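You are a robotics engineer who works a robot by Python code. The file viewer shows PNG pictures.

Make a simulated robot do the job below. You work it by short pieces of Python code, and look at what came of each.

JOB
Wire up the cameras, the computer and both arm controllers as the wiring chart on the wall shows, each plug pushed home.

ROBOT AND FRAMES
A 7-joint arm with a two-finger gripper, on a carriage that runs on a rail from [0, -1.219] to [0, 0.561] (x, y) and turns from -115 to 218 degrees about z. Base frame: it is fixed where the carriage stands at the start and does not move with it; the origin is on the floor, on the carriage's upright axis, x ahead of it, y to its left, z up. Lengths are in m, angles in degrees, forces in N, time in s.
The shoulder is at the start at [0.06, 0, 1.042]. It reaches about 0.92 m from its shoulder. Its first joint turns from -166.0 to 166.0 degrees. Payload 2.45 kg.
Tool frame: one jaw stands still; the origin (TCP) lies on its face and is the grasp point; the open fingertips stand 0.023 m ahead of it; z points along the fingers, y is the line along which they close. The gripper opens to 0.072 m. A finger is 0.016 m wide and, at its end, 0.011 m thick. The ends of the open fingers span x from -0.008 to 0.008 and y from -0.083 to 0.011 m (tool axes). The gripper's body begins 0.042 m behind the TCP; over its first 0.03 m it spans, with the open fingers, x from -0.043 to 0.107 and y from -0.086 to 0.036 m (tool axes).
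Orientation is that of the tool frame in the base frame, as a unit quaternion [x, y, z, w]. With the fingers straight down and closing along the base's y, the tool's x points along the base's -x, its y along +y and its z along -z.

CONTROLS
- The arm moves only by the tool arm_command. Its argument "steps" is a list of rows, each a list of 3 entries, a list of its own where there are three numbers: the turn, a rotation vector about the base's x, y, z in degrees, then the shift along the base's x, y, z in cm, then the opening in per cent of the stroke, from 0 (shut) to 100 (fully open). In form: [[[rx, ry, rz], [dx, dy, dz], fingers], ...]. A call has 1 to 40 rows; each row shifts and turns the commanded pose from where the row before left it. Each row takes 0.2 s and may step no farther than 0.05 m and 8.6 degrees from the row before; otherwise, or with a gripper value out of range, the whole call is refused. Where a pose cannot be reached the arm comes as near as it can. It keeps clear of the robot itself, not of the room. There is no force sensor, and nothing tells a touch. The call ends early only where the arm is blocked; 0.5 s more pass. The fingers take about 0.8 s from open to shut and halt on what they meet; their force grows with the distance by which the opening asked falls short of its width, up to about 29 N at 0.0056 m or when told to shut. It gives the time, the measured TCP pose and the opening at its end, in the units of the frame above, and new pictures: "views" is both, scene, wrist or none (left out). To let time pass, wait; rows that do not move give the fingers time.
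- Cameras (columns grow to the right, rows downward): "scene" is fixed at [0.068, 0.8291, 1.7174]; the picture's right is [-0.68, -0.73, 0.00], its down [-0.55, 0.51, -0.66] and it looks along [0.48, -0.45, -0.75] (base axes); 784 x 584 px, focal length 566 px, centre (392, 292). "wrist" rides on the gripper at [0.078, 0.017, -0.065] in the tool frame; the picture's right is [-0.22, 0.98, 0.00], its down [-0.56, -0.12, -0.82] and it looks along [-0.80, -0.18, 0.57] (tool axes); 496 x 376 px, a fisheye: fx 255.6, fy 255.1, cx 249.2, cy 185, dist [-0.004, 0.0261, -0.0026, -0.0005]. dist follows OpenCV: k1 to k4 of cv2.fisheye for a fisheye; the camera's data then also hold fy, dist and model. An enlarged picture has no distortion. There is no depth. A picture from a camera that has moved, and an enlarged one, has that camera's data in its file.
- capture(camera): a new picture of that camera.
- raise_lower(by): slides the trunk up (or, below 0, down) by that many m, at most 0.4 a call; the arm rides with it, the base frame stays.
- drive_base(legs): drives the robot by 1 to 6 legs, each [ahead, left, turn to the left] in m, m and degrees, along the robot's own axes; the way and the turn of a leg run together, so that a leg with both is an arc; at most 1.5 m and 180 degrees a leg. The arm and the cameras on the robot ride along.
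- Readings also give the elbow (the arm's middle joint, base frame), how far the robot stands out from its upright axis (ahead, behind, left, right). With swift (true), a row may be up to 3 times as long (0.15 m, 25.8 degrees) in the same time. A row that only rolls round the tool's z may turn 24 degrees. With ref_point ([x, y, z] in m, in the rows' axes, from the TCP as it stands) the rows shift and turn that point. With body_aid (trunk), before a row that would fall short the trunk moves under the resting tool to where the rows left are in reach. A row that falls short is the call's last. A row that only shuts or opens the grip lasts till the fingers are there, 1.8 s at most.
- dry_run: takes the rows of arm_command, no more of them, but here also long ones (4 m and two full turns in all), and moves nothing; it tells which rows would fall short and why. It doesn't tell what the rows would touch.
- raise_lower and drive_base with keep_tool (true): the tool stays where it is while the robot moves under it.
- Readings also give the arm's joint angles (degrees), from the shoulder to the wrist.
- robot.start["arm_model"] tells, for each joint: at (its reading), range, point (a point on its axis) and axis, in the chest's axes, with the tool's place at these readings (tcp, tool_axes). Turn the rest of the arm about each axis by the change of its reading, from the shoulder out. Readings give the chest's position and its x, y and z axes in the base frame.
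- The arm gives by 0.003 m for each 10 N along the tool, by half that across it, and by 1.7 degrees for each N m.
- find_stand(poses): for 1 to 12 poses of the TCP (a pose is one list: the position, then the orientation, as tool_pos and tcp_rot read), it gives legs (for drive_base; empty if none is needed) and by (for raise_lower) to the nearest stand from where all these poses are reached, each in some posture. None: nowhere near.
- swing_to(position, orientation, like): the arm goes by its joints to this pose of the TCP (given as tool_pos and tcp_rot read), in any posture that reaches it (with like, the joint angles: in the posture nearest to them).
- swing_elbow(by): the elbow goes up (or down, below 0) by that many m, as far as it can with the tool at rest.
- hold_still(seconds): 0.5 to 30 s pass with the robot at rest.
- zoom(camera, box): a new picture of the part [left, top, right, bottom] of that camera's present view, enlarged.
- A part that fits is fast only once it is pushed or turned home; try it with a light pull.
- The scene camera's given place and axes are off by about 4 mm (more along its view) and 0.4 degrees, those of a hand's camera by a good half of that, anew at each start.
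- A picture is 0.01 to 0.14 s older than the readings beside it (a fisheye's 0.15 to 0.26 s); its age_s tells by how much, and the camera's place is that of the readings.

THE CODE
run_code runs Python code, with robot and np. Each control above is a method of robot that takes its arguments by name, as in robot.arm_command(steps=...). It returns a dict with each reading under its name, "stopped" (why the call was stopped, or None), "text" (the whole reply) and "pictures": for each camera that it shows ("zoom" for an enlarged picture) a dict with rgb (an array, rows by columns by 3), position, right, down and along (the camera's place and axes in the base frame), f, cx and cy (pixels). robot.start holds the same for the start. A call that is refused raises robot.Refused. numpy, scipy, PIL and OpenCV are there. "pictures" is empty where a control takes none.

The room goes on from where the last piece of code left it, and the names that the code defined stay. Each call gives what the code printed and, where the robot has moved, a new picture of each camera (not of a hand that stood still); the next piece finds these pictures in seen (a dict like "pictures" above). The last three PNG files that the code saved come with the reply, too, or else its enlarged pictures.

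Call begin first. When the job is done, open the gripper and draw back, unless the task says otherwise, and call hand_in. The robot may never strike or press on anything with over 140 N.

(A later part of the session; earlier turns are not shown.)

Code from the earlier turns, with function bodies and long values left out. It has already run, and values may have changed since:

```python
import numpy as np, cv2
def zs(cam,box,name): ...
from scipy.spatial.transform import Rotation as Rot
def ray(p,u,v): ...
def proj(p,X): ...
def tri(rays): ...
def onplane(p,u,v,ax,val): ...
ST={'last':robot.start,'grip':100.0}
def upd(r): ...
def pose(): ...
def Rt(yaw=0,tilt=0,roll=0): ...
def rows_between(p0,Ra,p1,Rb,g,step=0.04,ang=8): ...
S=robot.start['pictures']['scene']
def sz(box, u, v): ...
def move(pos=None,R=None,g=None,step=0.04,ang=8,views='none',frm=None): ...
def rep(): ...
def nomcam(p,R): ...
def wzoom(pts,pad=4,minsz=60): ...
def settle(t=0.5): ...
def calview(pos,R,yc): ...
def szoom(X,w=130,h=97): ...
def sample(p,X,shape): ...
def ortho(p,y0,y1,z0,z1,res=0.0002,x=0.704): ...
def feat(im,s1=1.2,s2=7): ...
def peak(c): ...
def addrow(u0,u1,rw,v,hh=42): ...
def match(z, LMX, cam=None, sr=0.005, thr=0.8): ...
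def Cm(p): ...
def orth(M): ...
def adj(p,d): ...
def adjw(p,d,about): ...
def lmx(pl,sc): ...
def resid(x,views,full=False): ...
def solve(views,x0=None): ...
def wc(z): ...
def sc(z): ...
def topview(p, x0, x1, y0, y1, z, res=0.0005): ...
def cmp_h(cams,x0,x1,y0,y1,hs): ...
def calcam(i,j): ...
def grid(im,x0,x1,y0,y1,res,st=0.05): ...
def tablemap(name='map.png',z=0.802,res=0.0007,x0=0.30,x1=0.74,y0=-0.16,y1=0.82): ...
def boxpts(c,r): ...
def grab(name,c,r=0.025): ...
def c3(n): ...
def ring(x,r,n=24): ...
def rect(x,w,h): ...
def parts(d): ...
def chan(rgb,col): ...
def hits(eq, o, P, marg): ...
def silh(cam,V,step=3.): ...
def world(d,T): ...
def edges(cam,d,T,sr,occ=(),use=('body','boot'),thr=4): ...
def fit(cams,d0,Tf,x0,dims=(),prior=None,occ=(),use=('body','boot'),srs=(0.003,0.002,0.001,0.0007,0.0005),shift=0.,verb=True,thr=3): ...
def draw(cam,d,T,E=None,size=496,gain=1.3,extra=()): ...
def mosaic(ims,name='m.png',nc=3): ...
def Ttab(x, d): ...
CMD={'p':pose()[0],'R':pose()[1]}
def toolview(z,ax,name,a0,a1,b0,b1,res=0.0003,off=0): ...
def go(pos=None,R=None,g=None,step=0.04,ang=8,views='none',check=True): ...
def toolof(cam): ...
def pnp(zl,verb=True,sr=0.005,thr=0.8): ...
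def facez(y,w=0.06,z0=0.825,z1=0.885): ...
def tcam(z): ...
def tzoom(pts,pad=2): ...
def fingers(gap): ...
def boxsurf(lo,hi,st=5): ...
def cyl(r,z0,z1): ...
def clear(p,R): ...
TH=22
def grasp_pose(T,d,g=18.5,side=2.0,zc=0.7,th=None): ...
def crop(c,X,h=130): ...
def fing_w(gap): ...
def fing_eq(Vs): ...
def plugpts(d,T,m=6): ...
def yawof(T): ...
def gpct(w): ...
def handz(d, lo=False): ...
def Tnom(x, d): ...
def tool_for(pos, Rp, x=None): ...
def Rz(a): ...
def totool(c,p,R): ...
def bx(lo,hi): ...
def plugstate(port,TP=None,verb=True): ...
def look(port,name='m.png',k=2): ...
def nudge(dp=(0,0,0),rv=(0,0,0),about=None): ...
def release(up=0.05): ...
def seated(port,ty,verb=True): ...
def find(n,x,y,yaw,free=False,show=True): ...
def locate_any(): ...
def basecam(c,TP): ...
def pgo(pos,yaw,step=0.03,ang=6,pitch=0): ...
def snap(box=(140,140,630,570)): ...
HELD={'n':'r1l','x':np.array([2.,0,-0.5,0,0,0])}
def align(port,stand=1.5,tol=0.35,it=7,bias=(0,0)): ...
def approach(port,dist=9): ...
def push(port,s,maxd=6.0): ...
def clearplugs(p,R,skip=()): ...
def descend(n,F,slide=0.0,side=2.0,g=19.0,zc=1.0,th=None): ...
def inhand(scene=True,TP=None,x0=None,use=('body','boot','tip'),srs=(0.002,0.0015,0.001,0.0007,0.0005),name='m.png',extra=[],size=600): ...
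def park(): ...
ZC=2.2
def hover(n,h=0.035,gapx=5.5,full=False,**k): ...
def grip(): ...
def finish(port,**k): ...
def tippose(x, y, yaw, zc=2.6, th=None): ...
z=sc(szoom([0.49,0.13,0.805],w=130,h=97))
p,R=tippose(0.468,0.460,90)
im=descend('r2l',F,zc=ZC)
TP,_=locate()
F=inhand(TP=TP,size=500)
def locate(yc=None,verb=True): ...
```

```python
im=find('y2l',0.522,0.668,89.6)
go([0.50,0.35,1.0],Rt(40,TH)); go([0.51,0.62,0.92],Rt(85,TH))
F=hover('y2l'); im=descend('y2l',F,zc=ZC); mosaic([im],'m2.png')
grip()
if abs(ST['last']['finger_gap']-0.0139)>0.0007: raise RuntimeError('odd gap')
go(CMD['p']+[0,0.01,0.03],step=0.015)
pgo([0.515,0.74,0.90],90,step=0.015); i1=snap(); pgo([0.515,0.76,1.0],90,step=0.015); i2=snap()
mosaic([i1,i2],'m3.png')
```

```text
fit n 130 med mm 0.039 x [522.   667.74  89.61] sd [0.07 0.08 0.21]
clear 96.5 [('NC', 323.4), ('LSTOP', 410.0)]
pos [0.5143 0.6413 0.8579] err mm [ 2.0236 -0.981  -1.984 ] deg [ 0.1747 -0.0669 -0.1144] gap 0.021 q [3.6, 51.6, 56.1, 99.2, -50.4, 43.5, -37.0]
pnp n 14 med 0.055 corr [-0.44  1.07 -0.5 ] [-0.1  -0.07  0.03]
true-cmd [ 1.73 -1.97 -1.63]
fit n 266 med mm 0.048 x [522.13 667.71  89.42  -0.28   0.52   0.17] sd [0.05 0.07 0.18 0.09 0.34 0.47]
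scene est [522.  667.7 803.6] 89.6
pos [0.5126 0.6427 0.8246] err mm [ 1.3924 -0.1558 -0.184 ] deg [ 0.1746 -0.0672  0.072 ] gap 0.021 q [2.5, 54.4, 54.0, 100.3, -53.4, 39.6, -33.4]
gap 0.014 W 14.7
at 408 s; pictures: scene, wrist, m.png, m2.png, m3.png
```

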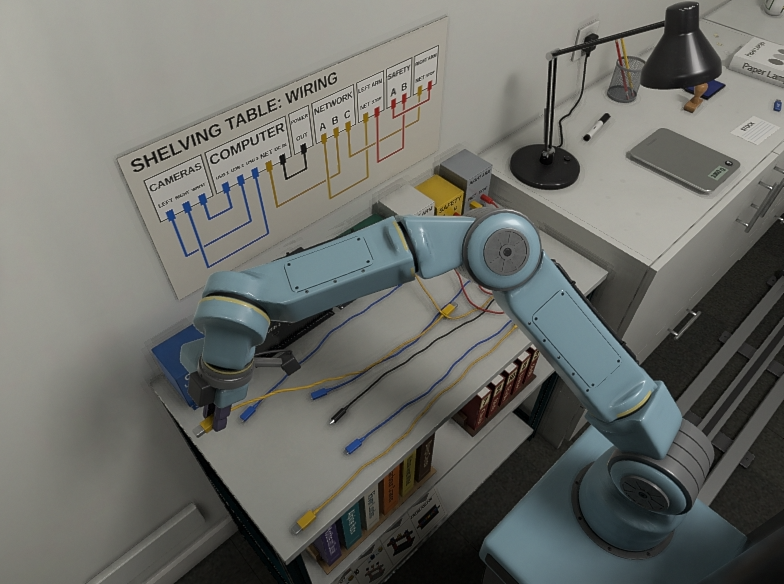

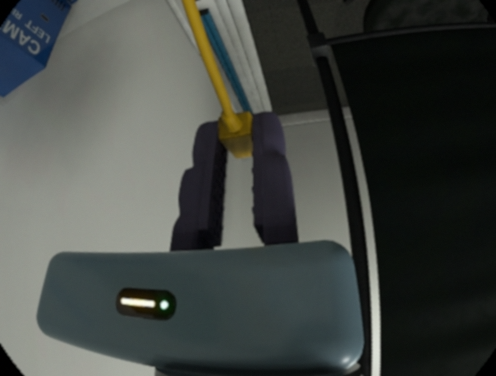

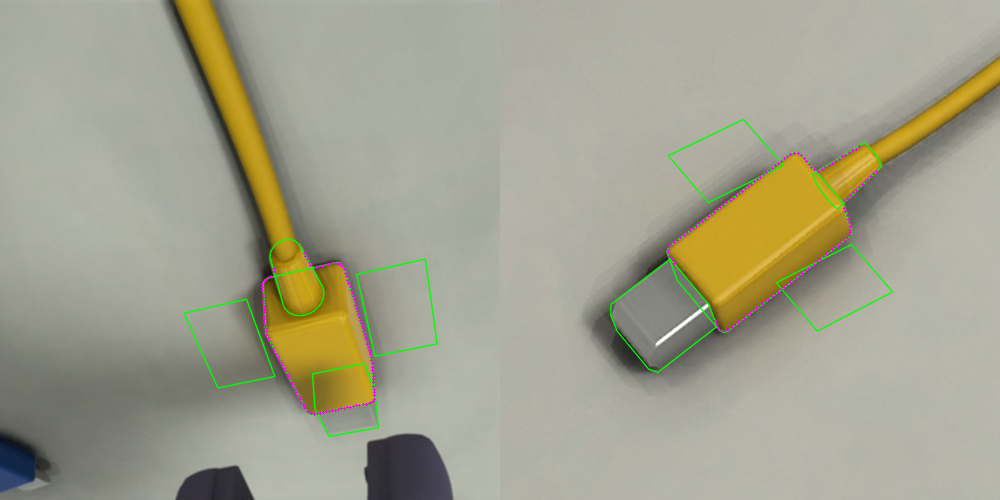

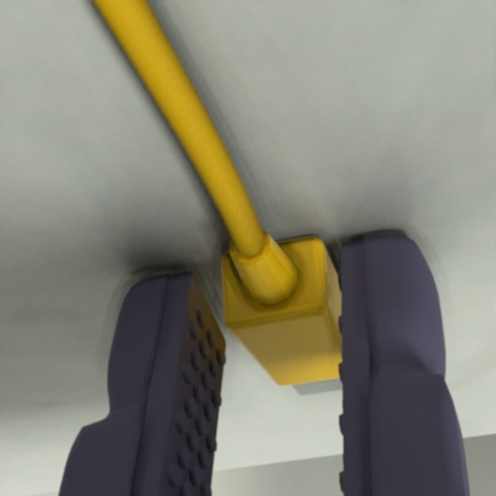

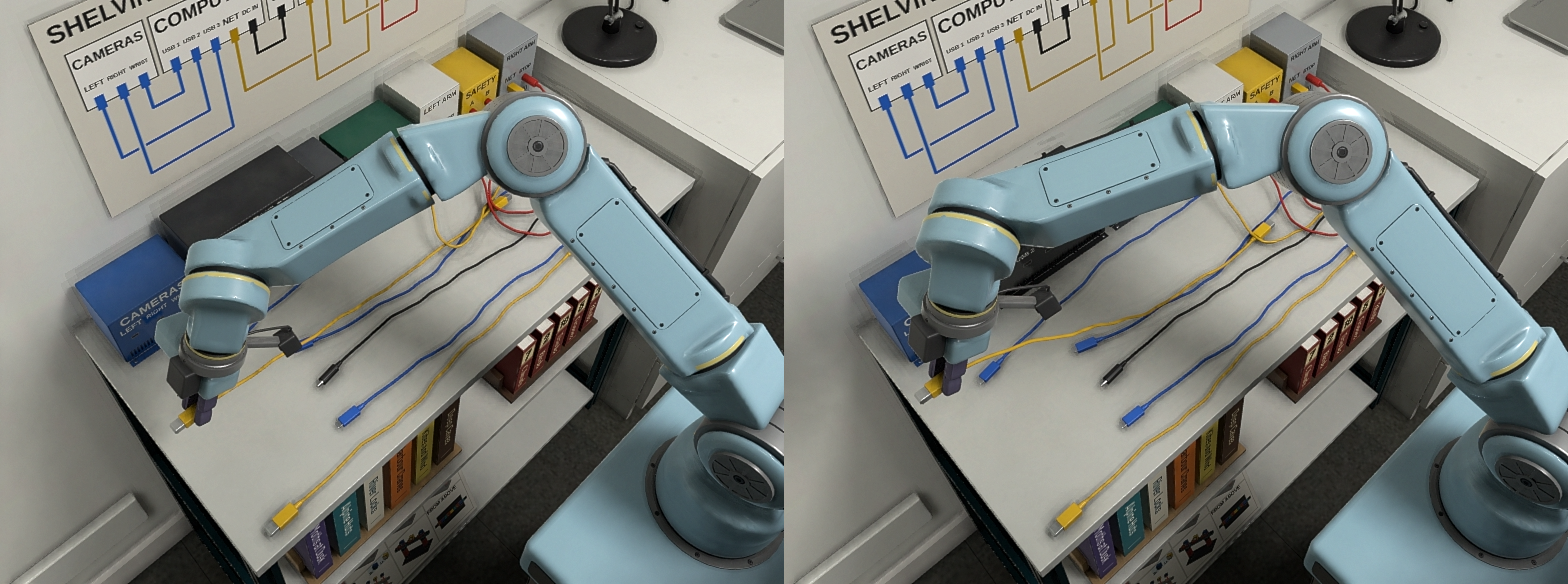

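```python
def zm(box): return np.clip(robot.zoom(camera='scene',box=list(box))['pictures']['zoom']['rgb']*1.3,0,255).astype(np.uint8)
i0=zm([390,260,520,357])
pgo([0.515,0.76,1.10],90,step=0.012); i1=zm([330,250,530,400])
mosaic([i0,i1])
```

```text
at 411 s; pictures: scene, wrist, m.png
```

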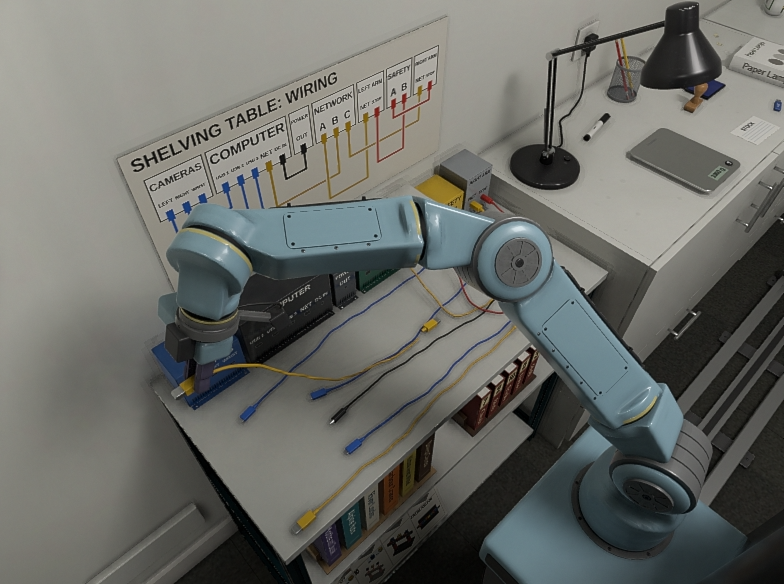

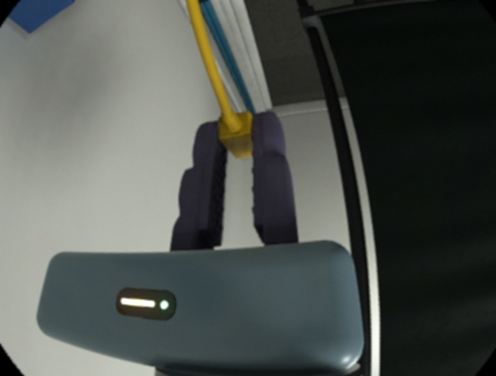

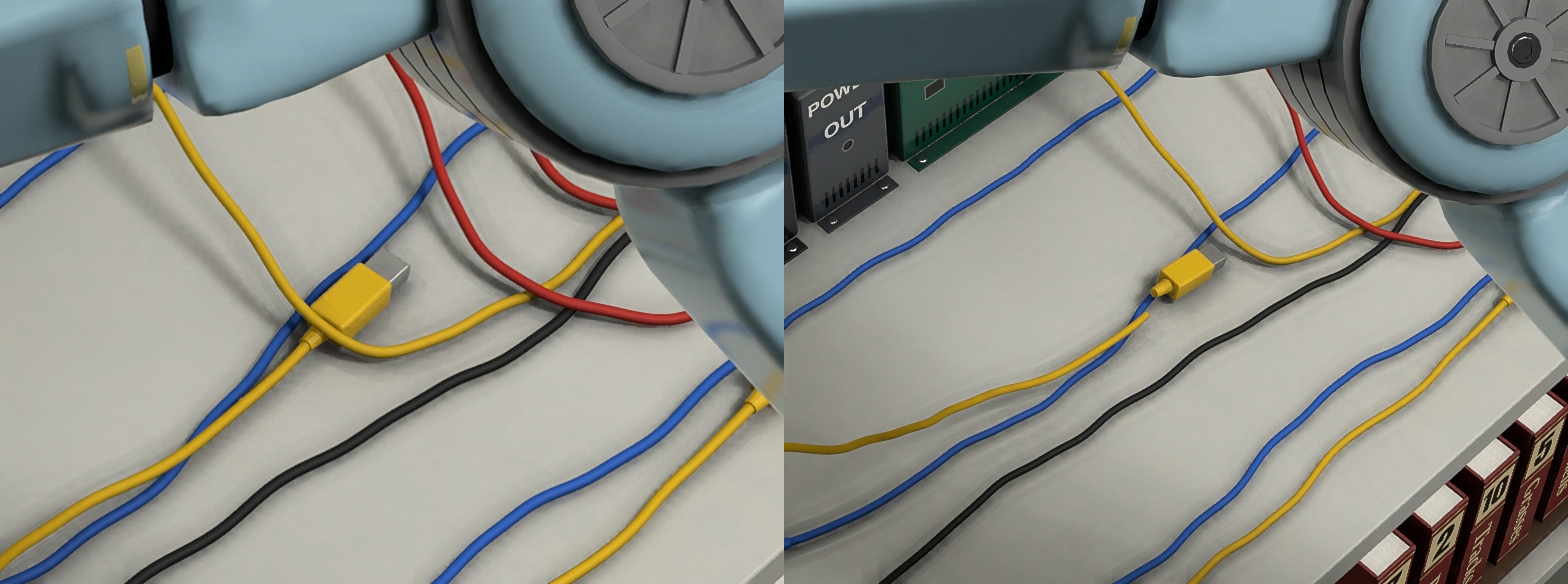

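```python
i0=zm([380,290,478,363]); settle(1.5); i1=zm([380,290,478,363])
mosaic([i0,i1])
```

```text
at 413 s; pictures: scene, wrist, m.png
```

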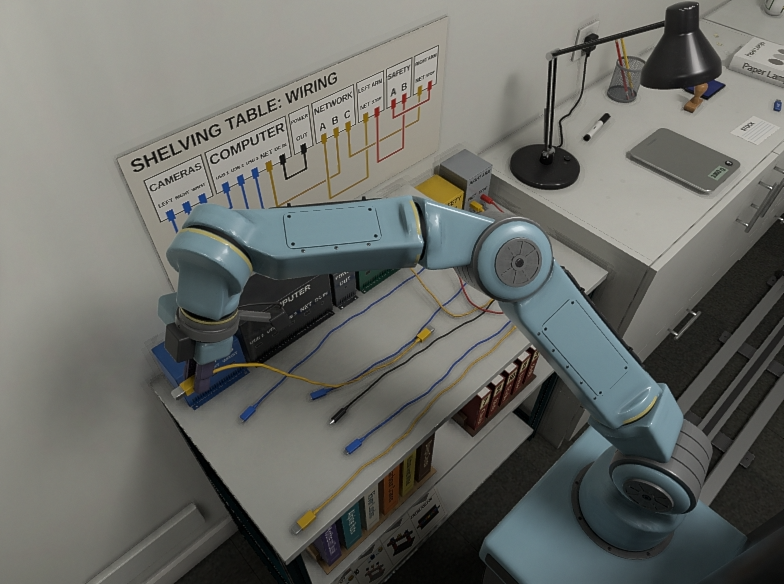

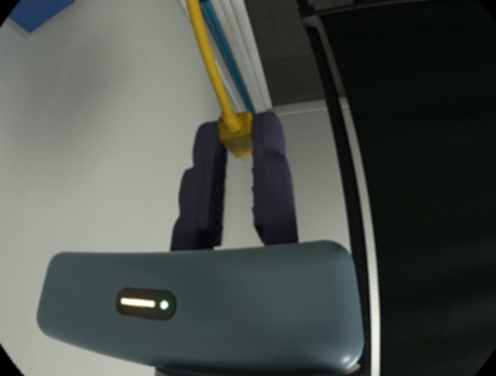

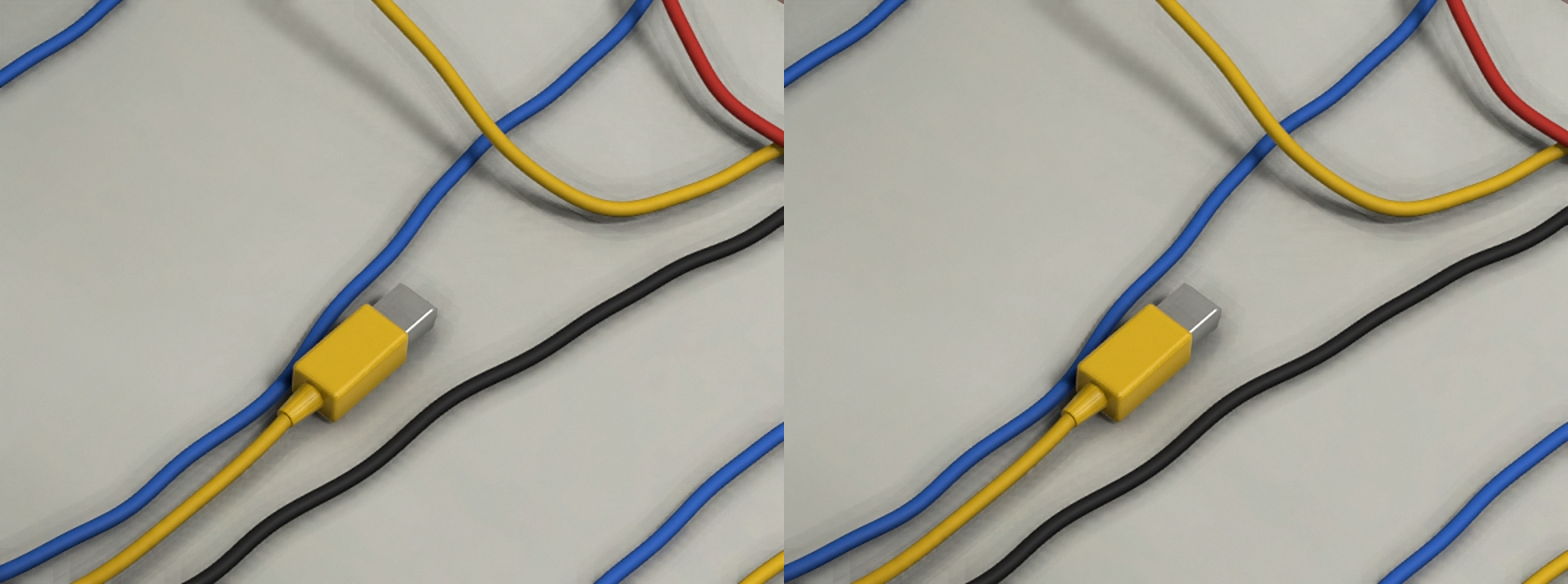

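```python
pgo([0.515,0.64,1.22],90,step=0.015); pgo([0.515,0.56,1.33],90,step=0.012); pgo([0.515,0.55,1.42],90,step=0.01); settle(1); i0=zm([100,100,630,570]); rep()
pgo([0.56,0.52,1.42],30,step=0.01,ang=3); pgo([0.56,0.50,1.42],-30,step=0.01,ang=3); pgo([0.52,0.52,1.42],-90,step=0.01,ang=3); settle(3); i1=zm([100,100,630,570]); rep()
mosaic([i0,i1])
```

```text
Traceback (most recent call last):
  File "code62", line 2, in <module>
    pgo([0.515,0.64,1.22],90,step=0.015); pgo([0.515,0.56,1.33],90,step=0.012); pgo([0.515,0.55,1.42],90,step=0.01); settle(1); i0=zm([100,100,630,570]); rep()
                                          ~~~^^^^^^^^^^^^^^^^^^^^^^^^^^^^^^^^^
  File "code41", line 5, in pgo
    go(p,R,step=step,ang=ang)
    ~~^^^^^^^^^^^^^^^^^^^^^^^
  File "code23", line 13, in go
    if 'every row is in reach' not in t: raise RuntimeError(t)
                                         ^^^^^^^^^^^^^^^^^^^^^
RuntimeError: would fall short: row 10, 11, 12 (row 10: joint 6 at its end (1 is at the shoulder); short by 0.009 m and 0.0 degrees; the last pose is in reach with the trunk moved by 0.1 m; with body_aid the robot looks for a place from which the rows are in reach)
at 416 s; pictures: scene, wrist
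```

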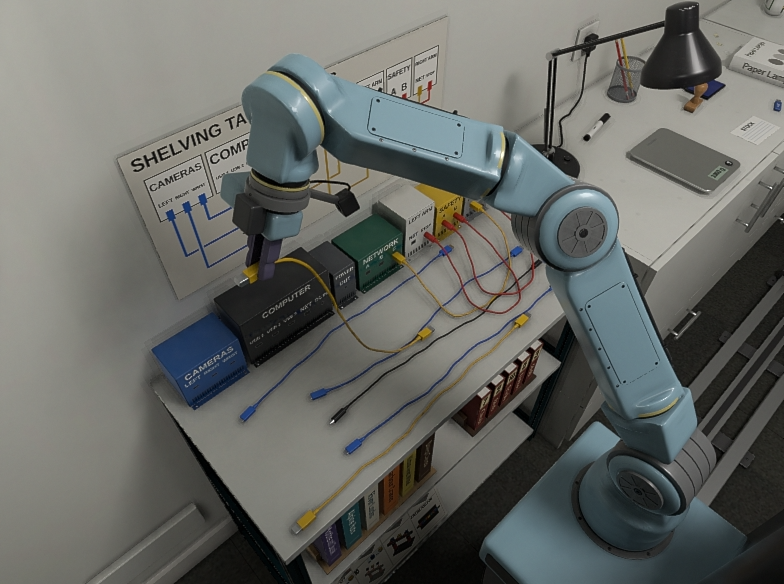

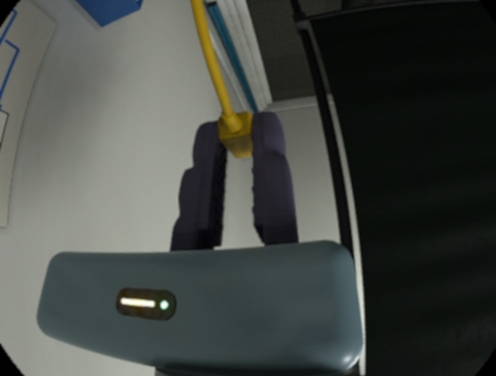

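```python
def trunk(by):
    r=upd(robot.raise_lower(by=by,keep_tool=True)); print(r['trunk travel left (down, up)'],r['joint angles'],np.round((pose()[0]-CMD['p'])*1000,1))
    if np.linalg.norm(pose()[0]-CMD['p'])>0.003: CMD['p']=pose()[0]
def ptest(seq):
    p0,Ra=CMD['p'],CMD['R']; rows=[]
    for pos,yaw,pit in seq:
        p,R=tool_for(pos,Rot.from_euler('ZY',[yaw,pit],degrees=True).as_matrix()); rows+=rows_between(p0,Ra,p,R,0,step=0.1,ang=15); p0,Ra=p,R
    print(len(rows),robot.dry_run(steps=rows)['text'])
trunk(0.155)
for pit in (0,-15,-30):
    ptest([([0.515,0.56,1.33],90,pit),([0.515,0.55,1.41],90,pit),([0.56,0.52,1.41],30,pit),([0.56,0.50,1.41],-30,pit),([0.52,0.52,1.41],-90,pit),([0.52,0.55,1.33],-90,pit),([0.52,0.3,1.0],-90,0)])
```

```text
[-0.58, 0.01] [10.7, 35.1, 66.2, 83.4, -39.8, 75.8, -59.6] [ 1.6 -0.9 -0.9]
24 would fall short: row 16, 17, 18, 19 (row 16: joint 6 at its end (1 is at the shoulder); short by 0.003 m and 3.0 degrees; another posture of the arm reaches the last pose; with body_aid the robot looks for a place from which the rows are in reach)
23 would fall short: row 16, 17, 18 (row 16: joint 6 at its end (1 is at the shoulder); short by 0.003 m and 7.0 degrees; another posture of the arm reaches the last pose; with body_aid the robot looks for a place from which the rows are in reach)
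21 would fall short: row 15, 16 (row 15: joint 6 at its end (1 is at the shoulder); short by 0.007 m and 14.0 degrees; another posture of the arm reaches the last pose; with body_aid the robot looks for a place from which the rows are in reach)
at 419 s; pictures: scene, wrist
```

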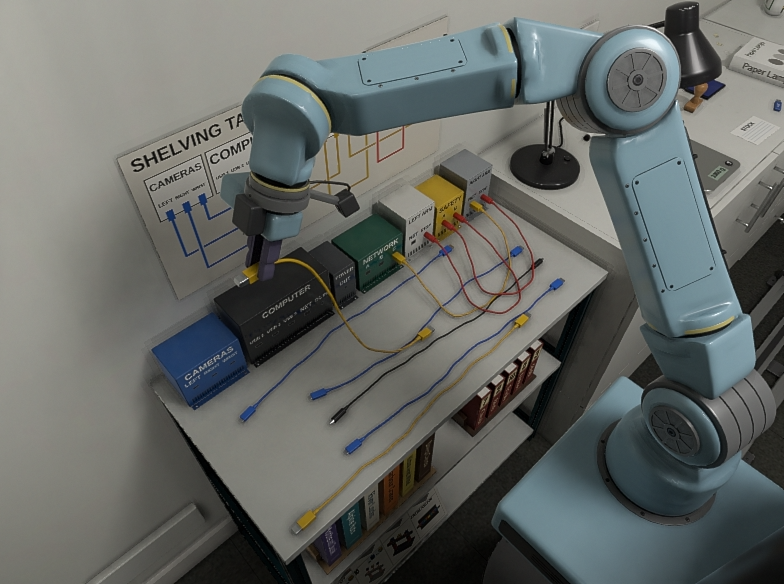

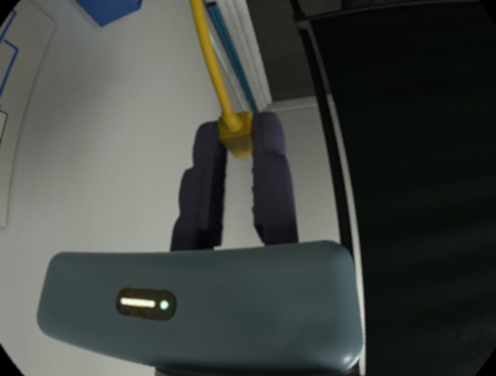

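```python
ptest([([0.515,0.56,1.30],90,0),([0.515,0.55,1.37],90,0),([0.56,0.52,1.37],30,0),([0.56,0.50,1.37],-30,0),([0.52,0.52,1.37],-85,0),([0.52,0.55,1.32],-90,0),([0.52,0.3,1.0],-90,0)])
pgo([0.515,0.56,1.30],90,step=0.012); pgo([0.515,0.55,1.37],90,step=0.008); settle(2); rep()
mosaic([zm([280,260,480,410])])
```

```text
23 every row is in reach
pos [0.5076 0.5231 1.3918] err mm [-0.15   -0.8748  0.916 ] deg [ 0.0159 -0.1591 -0.0309] gap 0.014 q [18.1, 27.6, 67.5, 63.5, -44.2, 108.2, -82.7]
at 426 s; pictures: scene, wrist, m.png
```

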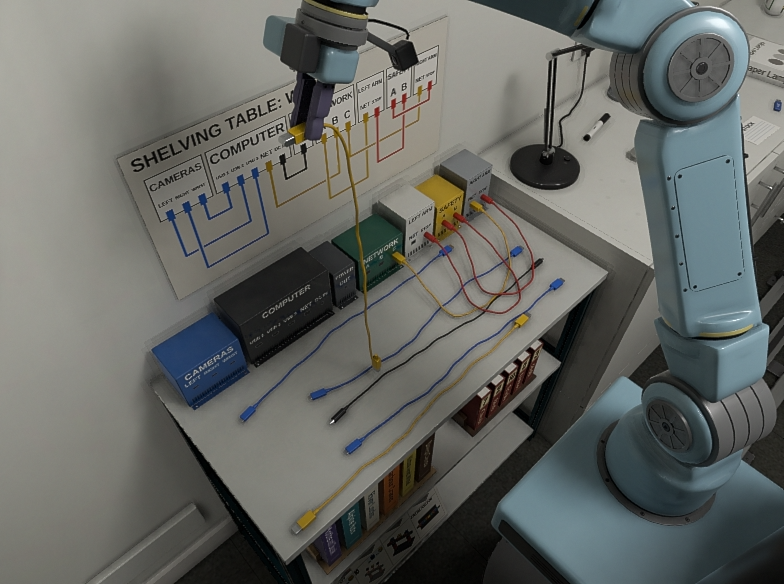

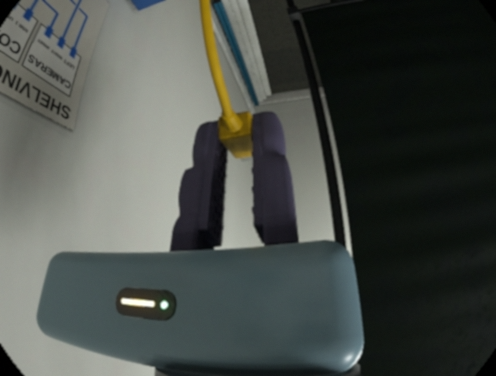

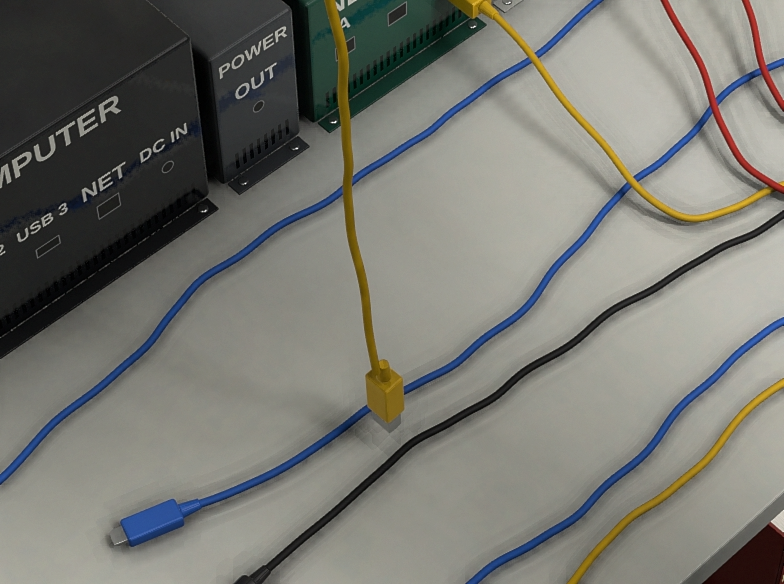

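```python
print(onplane(sc(S),377.5,369,2,0.805))
def hang(x,y,z,yaw,L=0.09): return [x+L*np.cos(np.radians(yaw)),y+L*np.sin(np.radians(yaw)),z]
seq=[(hang(0.515,0.46,1.39,a),a,0) for a in (90,45,0,-45,-88)]+[(hang(0.52,0.655,1.385,-88),-88,0),(hang(0.52,0.655,1.33,-88),-88,0)]
ptest(seq)
```

```text
[0.5217 0.4345 0.805 ]
18 would fall short: row 17, 18 (row 17: joint 6 at its end (1 is at the shoulder); short by 0.095 m and 0.0 degrees; no clear posture reaches the last pose from here; it does with the tool turned by [22.0, -19.0, 8.0] degrees about the base axes; with body_aid the robot looks for a place from which the rows are in reach)
at 428 s; pictures: scene, wrist
```

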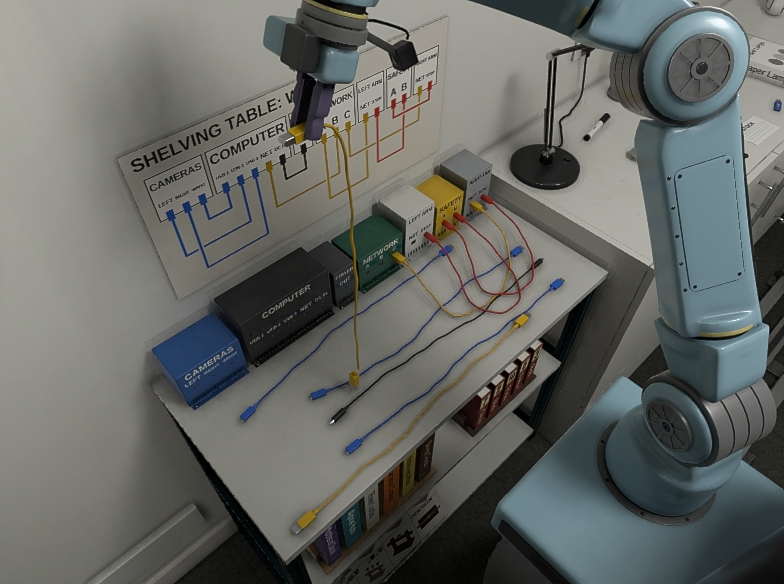

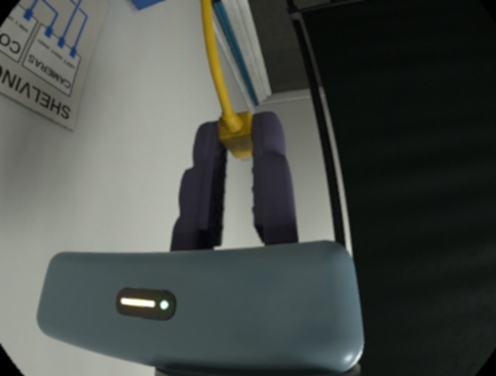

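```python
for pit in (10,20):
    seq=[(hang(0.515,0.47,1.385,90,0.08),90,0)]+[(hang(0.515,0.47,1.385,a,0.08),a,pit*(a<0)) for a in (45,0,-45,-88)]+[(hang(0.52,0.655,1.38,-88,0.08),-88,pit),(hang(0.52,0.655,1.33,-88,0.08),-88,pit)]
    ptest(seq)
```

```text
18 would fall short: row 17 (row 17: joint 6 at its end (1 is at the shoulder); short by 0.08 m and 0.0 degrees; another posture of the arm reaches the last pose; with body_aid the robot looks for a place from which the rows are in reach)
18 would fall short: row 17 (row 17: joint 6 at its end (1 is at the shoulder); short by 0.042 m and 0.0 degrees; another posture of the arm reaches the last pose; with body_aid the robot looks for a place from which the rows are in reach)
at 429 s; pictures: scene, wrist
```

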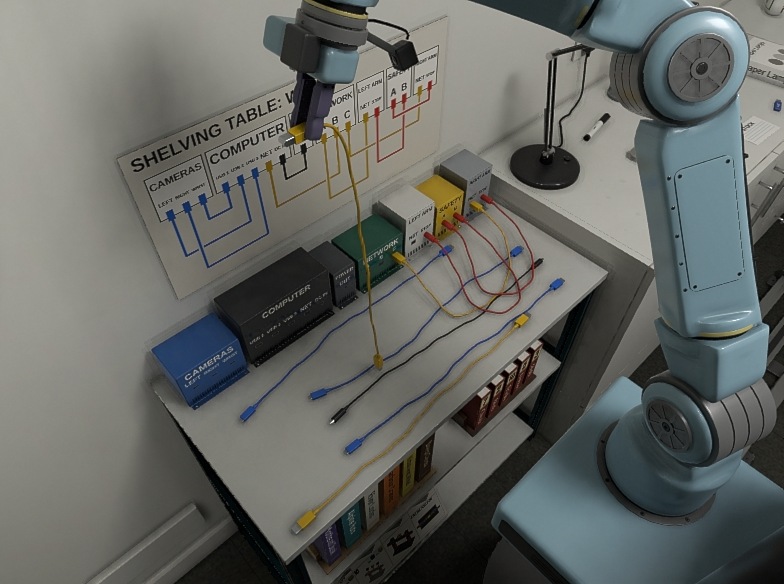

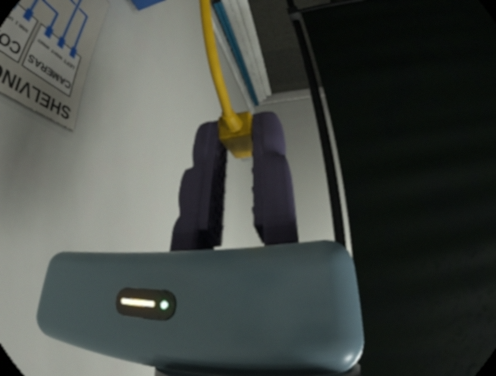

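```python
def carriage(dy):
    r=upd(robot.drive_base(legs=[[0,dy,0]],keep_tool=True)); print(r['robot x, y, heading'],r['joint angles'],np.round((pose()[0]-CMD['p'])*1000,1),np.round(Rot.from_matrix(pose()[1]@CMD['R'].T).as_rotvec(degrees=True),2))
    if np.linalg.norm(pose()[0]-CMD['p'])>0.003: CMD['p']=pose()[0]
carriage(0.2)
seq=[(hang(0.515,0.47,1.385,90,0.08),90,0)]+[(hang(0.515,0.47,1.385,a,0.08),a,0) for a in (45,0,-45,-88)]+[(hang(0.52,0.655,1.38,-88,0.08),-88,0),(hang(0.52,0.655,1.33,-88,0.08),-88,0)]
ptest(seq+[([0.54,0.2,0.92],-88,0)])
```

```text
[0.0005, 0.5061, 0.2] [49.8, 25.7, 74.1, 69.2, -43.2, 116.6, -109.1] [ 1.   1.9 -0.8] [-0.08 -0.09  0.06]
24 every row is in reach
at 433 s; pictures: scene, wrist
```

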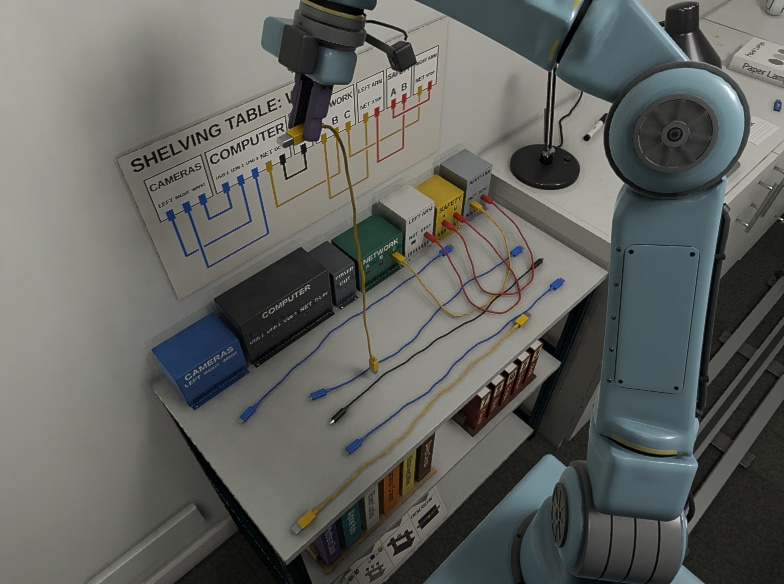

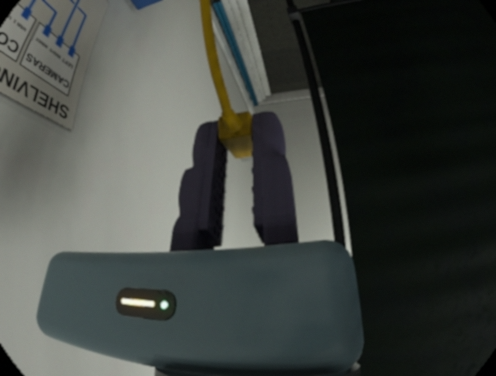

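```python
for pos,a,pit in seq[:-1]: pgo(pos,a,step=0.008,ang=4)
settle(2)
pgo(hang(0.52,0.655,1.352,-88,0.08),-88,step=0.004); settle(2); i0=zm([200,340,400,490])
pgo([0.523,0.53,1.31],-88,step=0.006); settle(1); i1=zm([200,340,400,490])
mosaic([i0,i1])
```

```text
at 463 s; pictures: scene, wrist, m.png
```

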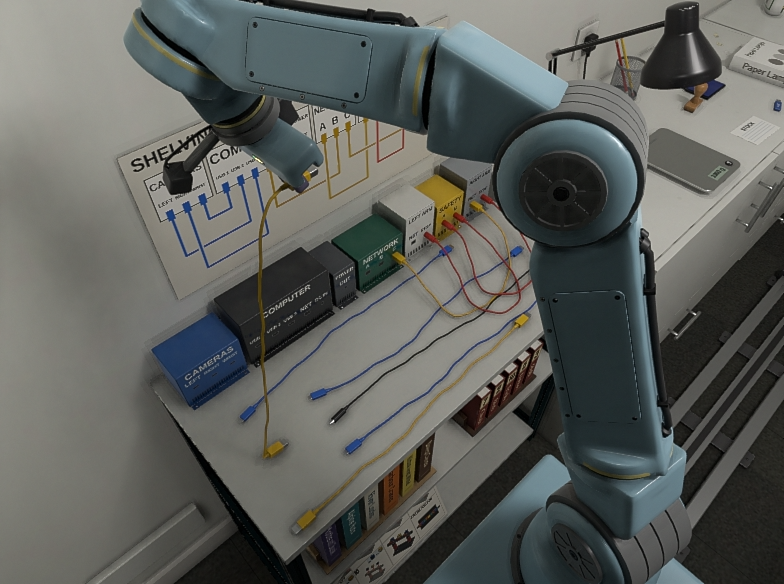

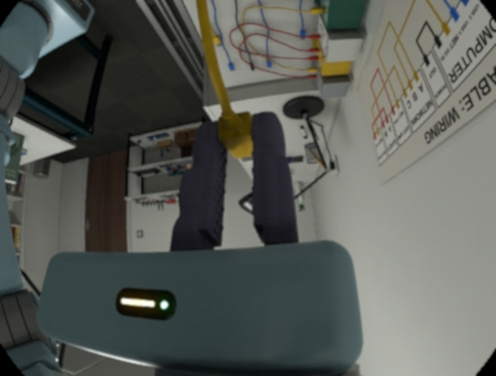

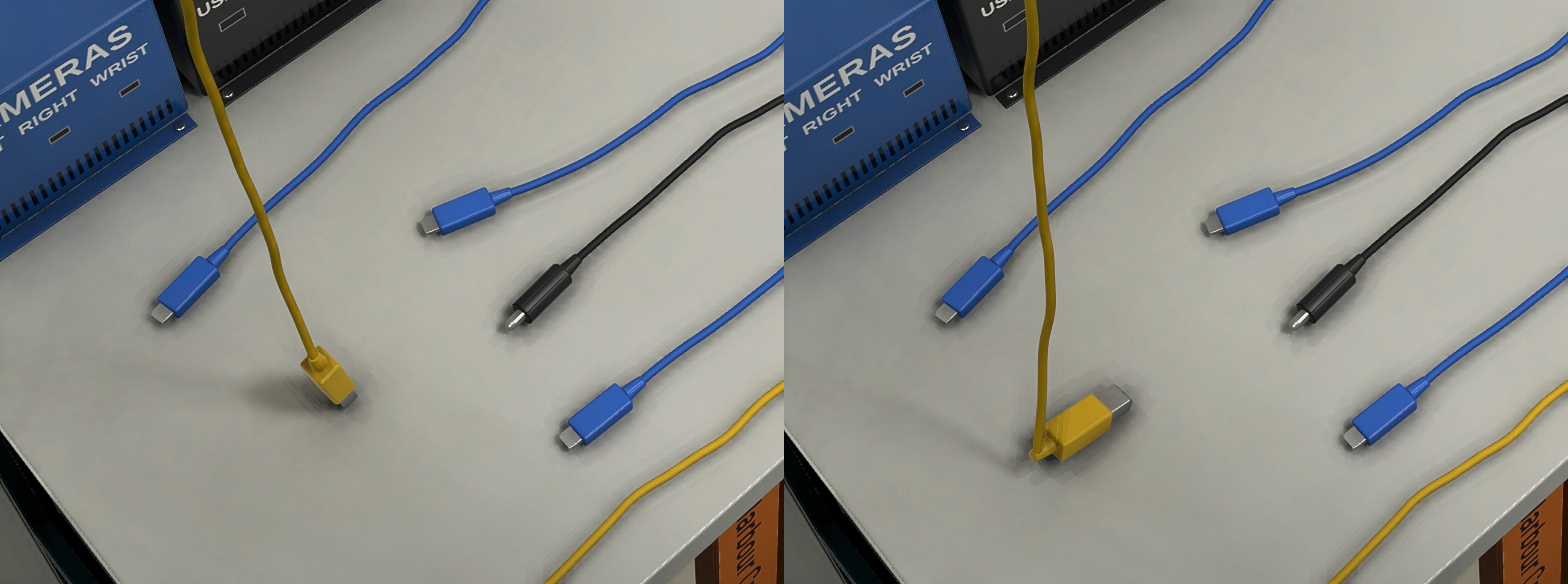

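```python
pgo(hang(0.52,0.665,1.345,-88,0.08),-88,step=0.006); pgo(hang(0.52,0.69,1.374,-88,0.08),-88,step=0.003); settle(2)
pgo(hang(0.52,0.63,1.352,-88,0.08),-88,step=0.003); i0=zm([200,340,400,490])
pgo(hang(0.522,0.57,1.325,-88,0.08),-88,step=0.005); settle(1); i1=zm([200,340,400,490])
mosaic([i0,i1])
```

```text
at 480 s; pictures: scene, wrist, m.png
```

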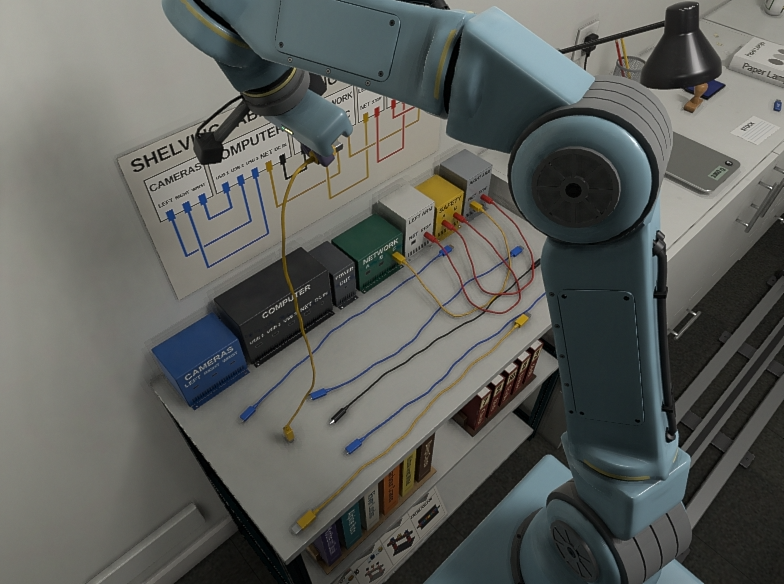

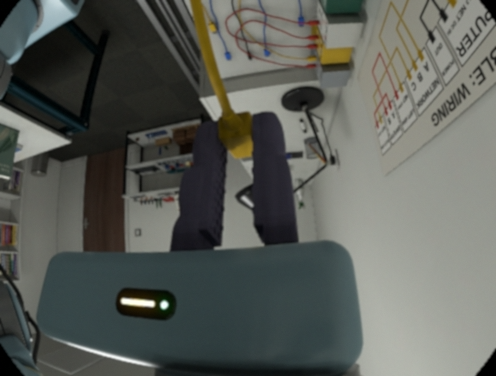

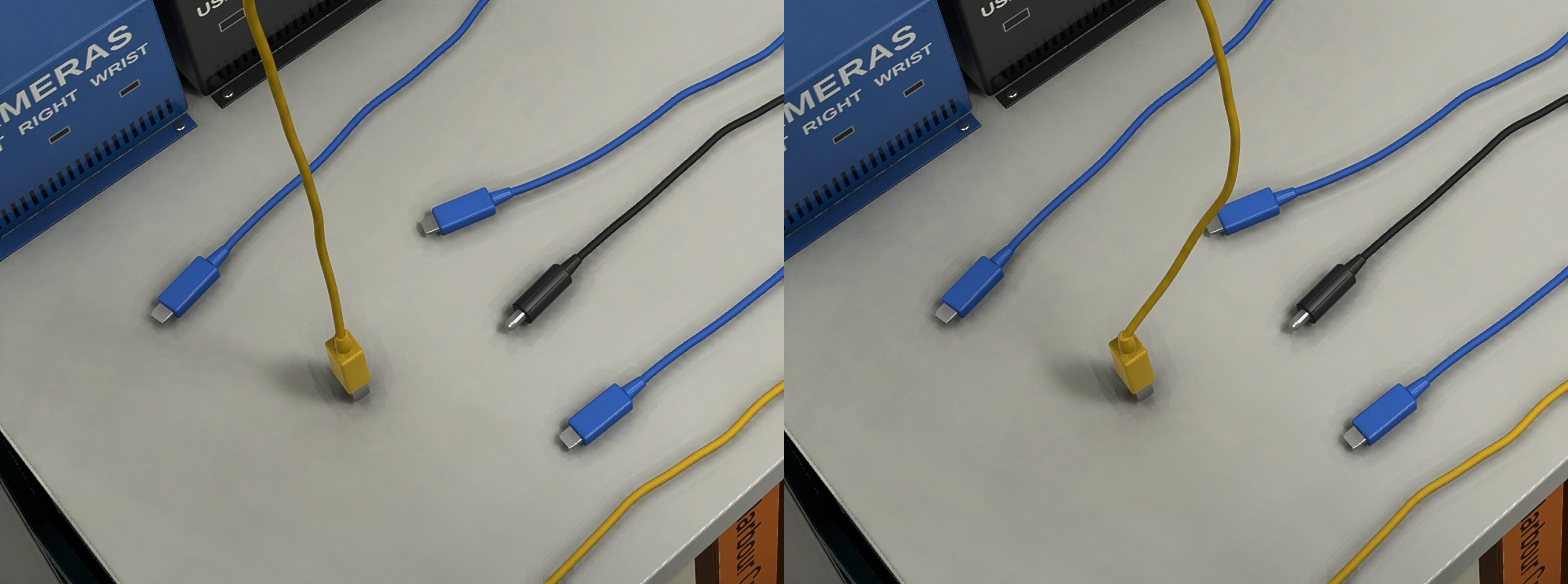

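```python
pgo(hang(0.522,0.46,1.30,-88,0.08),-88,step=0.008); settle(1); i0=zm([200,340,400,490])
pgo(hang(0.525,0.38,1.24,-88,0.08),-88,step=0.008); settle(1); i1=zm([200,340,400,490])
mosaic([i0,i1])
```

```text
at 491 s; pictures: scene, wrist, m.png
```

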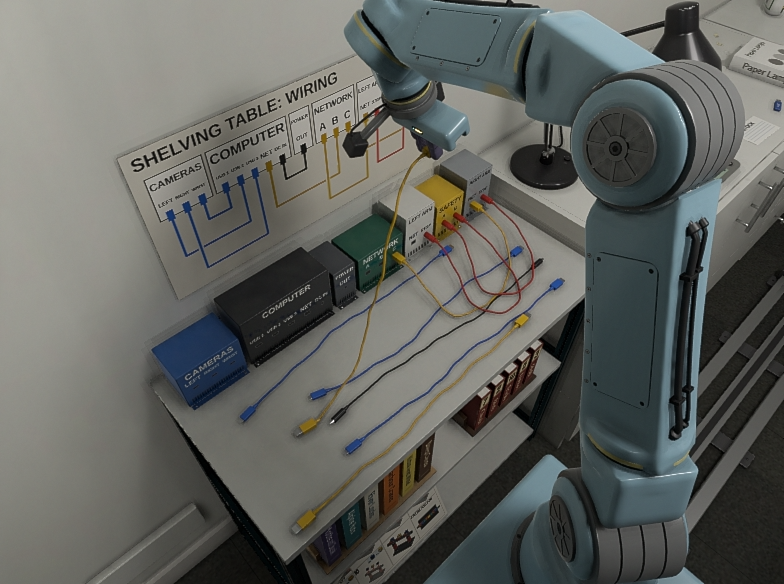

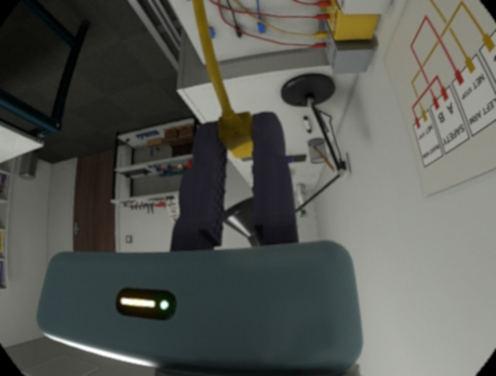

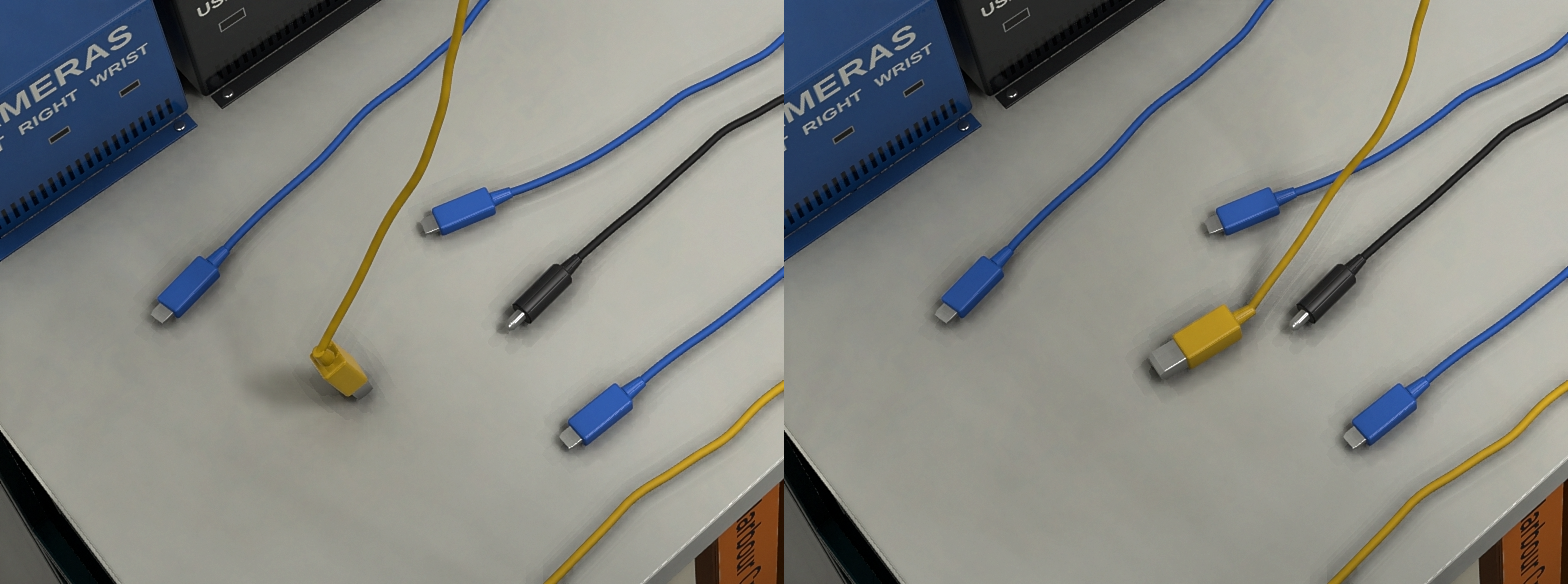

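```python
pgo([0.54,0.26,1.10],-75,step=0.012); pgo([0.58,0.21,0.98],-45,step=0.012); pgo([0.63,0.18,0.91],-15,step=0.012); rep()
carriage(-0.2); trunk(-0.15)
approach('LNET'); TP,_=locate(); Fw=inhand(scene=False); F=inhand(TP=TP,size=500); HELD['x']=F['x'].copy()
```

```text
pos [0.6046 0.1946 0.9313] err mm [-1.9707  0.7129  0.116 ] deg [ 0.1141 -0.2269 -0.1872] gap 0.014 q [56.2, 56.7, 40.8, 93.4, -70.4, 32.7, 23.3]
[-0.0007, 0.3043, 0.0] [32.3, 47.1, 30.7, 109.6, -87.1, 25.8, 68.7] [-0.8  1.4 -2.3] [-0.14  0.03  0.1 ]
[-0.429, 0.161] [44.2, 35.9, 48.7, 104.6, -64.0, 43.9, 36.2] [-1.4  2.4 -1. ]
pnp n 10 med 0.038 corr [ 0.33 -0.03 -0.76] [-0.04 -0.   -0.  ]
fit n 80 med mm 0.015 x [ 0.96  0.34 -1.11 -0.06 -0.87 -0.01] sd [0.79 0.18 0.27 0.26 0.56 0.46]
fit n 128 med mm 0.027 x [ 0.74  0.39 -1.04 -0.13 -0.72 -0.01] sd [0.14 0.08 0.1  0.21 0.26 0.45]
at 509 s; pictures: scene, wrist, m.png
```

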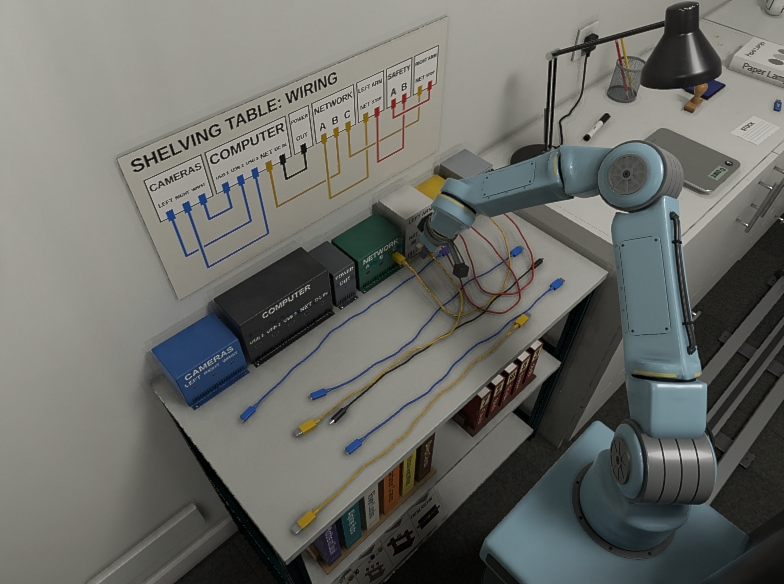

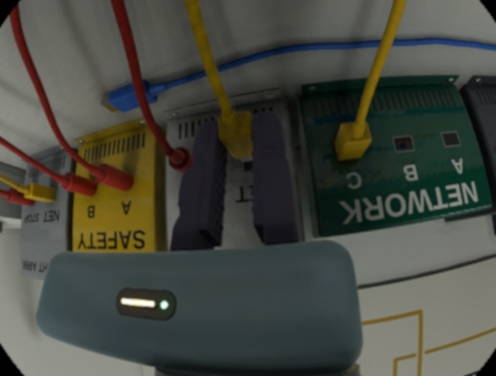

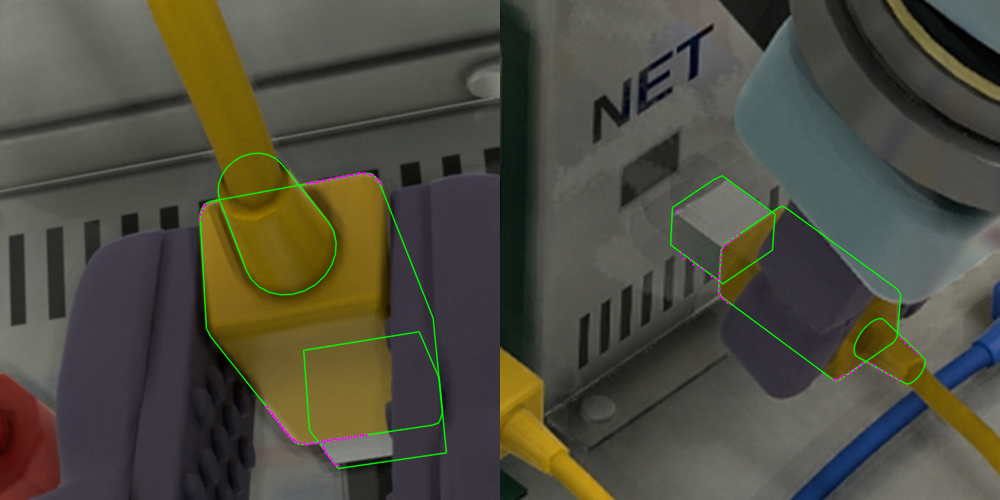

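```python
finish('LNET')
```

```text
clear 5.1 [('LSTOP', 5.3), ('NC', 30.8)]
n 9 tip-port [-10.62   0.85  -0.71] ang [-0.   -0.72  0.02] shoulder -23.82 true-cmd [-1.87  0.38 -1.34] gap 0.014
n 10 tip-port [-2.16  0.24  0.36] ang [-0.01  0.06 -0.02] shoulder -15.36 true-cmd [-1.81  0.65 -0.94] gap 0.014
n 10 tip-port [-0.61  0.31  0.27] ang [-0.02 -0.05 -0.04] shoulder -13.81 true-cmd [-0.96  0.94 -0.81] gap 0.014
n 10 tip-port [-2.17  0.14  0.29] ang [-0.06  0.03 -0.04] shoulder -15.37 true-cmd [-1.59  1.02 -0.53] gap 0.014
n 10 tip-port [-0.65  0.24  0.18] ang [-0.02 -0.03  0.02] shoulder -13.85 true-cmd [-1.61  1.06 -0.67] gap 0.014
n 10 tip-port [ 1.46 -0.34  0.15] ang [-0.04 -0.    0.04] shoulder -11.74 true-cmd [-0.99  0.48 -0.69] gap 0.014
n 10 tip-port [2.08 0.38 0.23] ang [-0.04  0.02 -0.02] shoulder -11.12 true-cmd [-1.85  1.24 -0.59] gap 0.014
n 10 tip-port [3.25 0.04 0.26] ang [-0.03  0.07 -0.03] shoulder -9.95 true-cmd [-2.17  0.9  -0.52] gap 0.014
n 10 tip-port [5.91 0.04 0.26] ang [-0.02  0.06 -0.05] shoulder -7.29 true-cmd [-2.5   0.92 -0.53] gap 0.014
n 10 tip-port [ 7.64 -0.01  0.2 ] ang [ 0.04  0.06 -0.03] shoulder -5.56 true-cmd [-3.71  0.83 -0.32] gap 0.0134
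n 10 tip-port [ 9.17 -0.02  0.24] ang [ 0.05 -0.23 -0.14] shoulder -4.03 true-cmd [-5.18  0.89 -0.13] gap 0.0134
n 11 tip-port [11.54 -0.02  0.25] ang [ 0.07 -0.42 -0.1 ] shoulder -1.66 true-cmd [-4.19  0.86 -0.25] gap 0.0134
n 11 tip-port [12.24 -0.04  0.25] ang [ 0.06 -0.28 -0.1 ] shoulder -0.96 true-cmd [-4.74  0.84 -0.15] gap 0.0134
n 11 tip-port [13.41 -0.02  0.25] ang [ 0.04 -0.32 -0.17] shoulder 0.21 true-cmd [-4.88  0.92 -0.17] gap 0.0134
n 11 tip-port [13.46 -0.03  0.24] ang [ 0.05 -0.2  -0.24] shoulder 0.26 true-cmd [-6.07  0.95 -0.11] gap 0.0134
n 11 tip-port [13.46 -0.05  0.21] ang [ 0.08 -0.04 -0.29] shoulder 0.26 true-cmd [-7.3   0.95 -0.03] gap 0.0134
HOME 0.26
n 11 tip-port [13.47  0.02  0.24] ang [ 0.04 -0.04  0.1 ] shoulder 0.27 true-cmd [-1.79  0.77 -0.61] gap 0.0139
n 11 tip-port [13.47  0.03  0.24] ang [ 0.04 -0.05  0.11] shoulder 0.27 true-cmd [-1.    0.77 -0.62] gap 0.0139
n 11 tip-port [13.4  -0.    0.24] ang [0.07 0.11 0.16] shoulder 0.20 true-cmd [-2.6   0.7  -0.51] gap 0.0139
LNET shoulder mm 0.04 [-0.54  1.05] med 0.09
at 532 s; pictures: scene, wrist, m2.png, map.png
```

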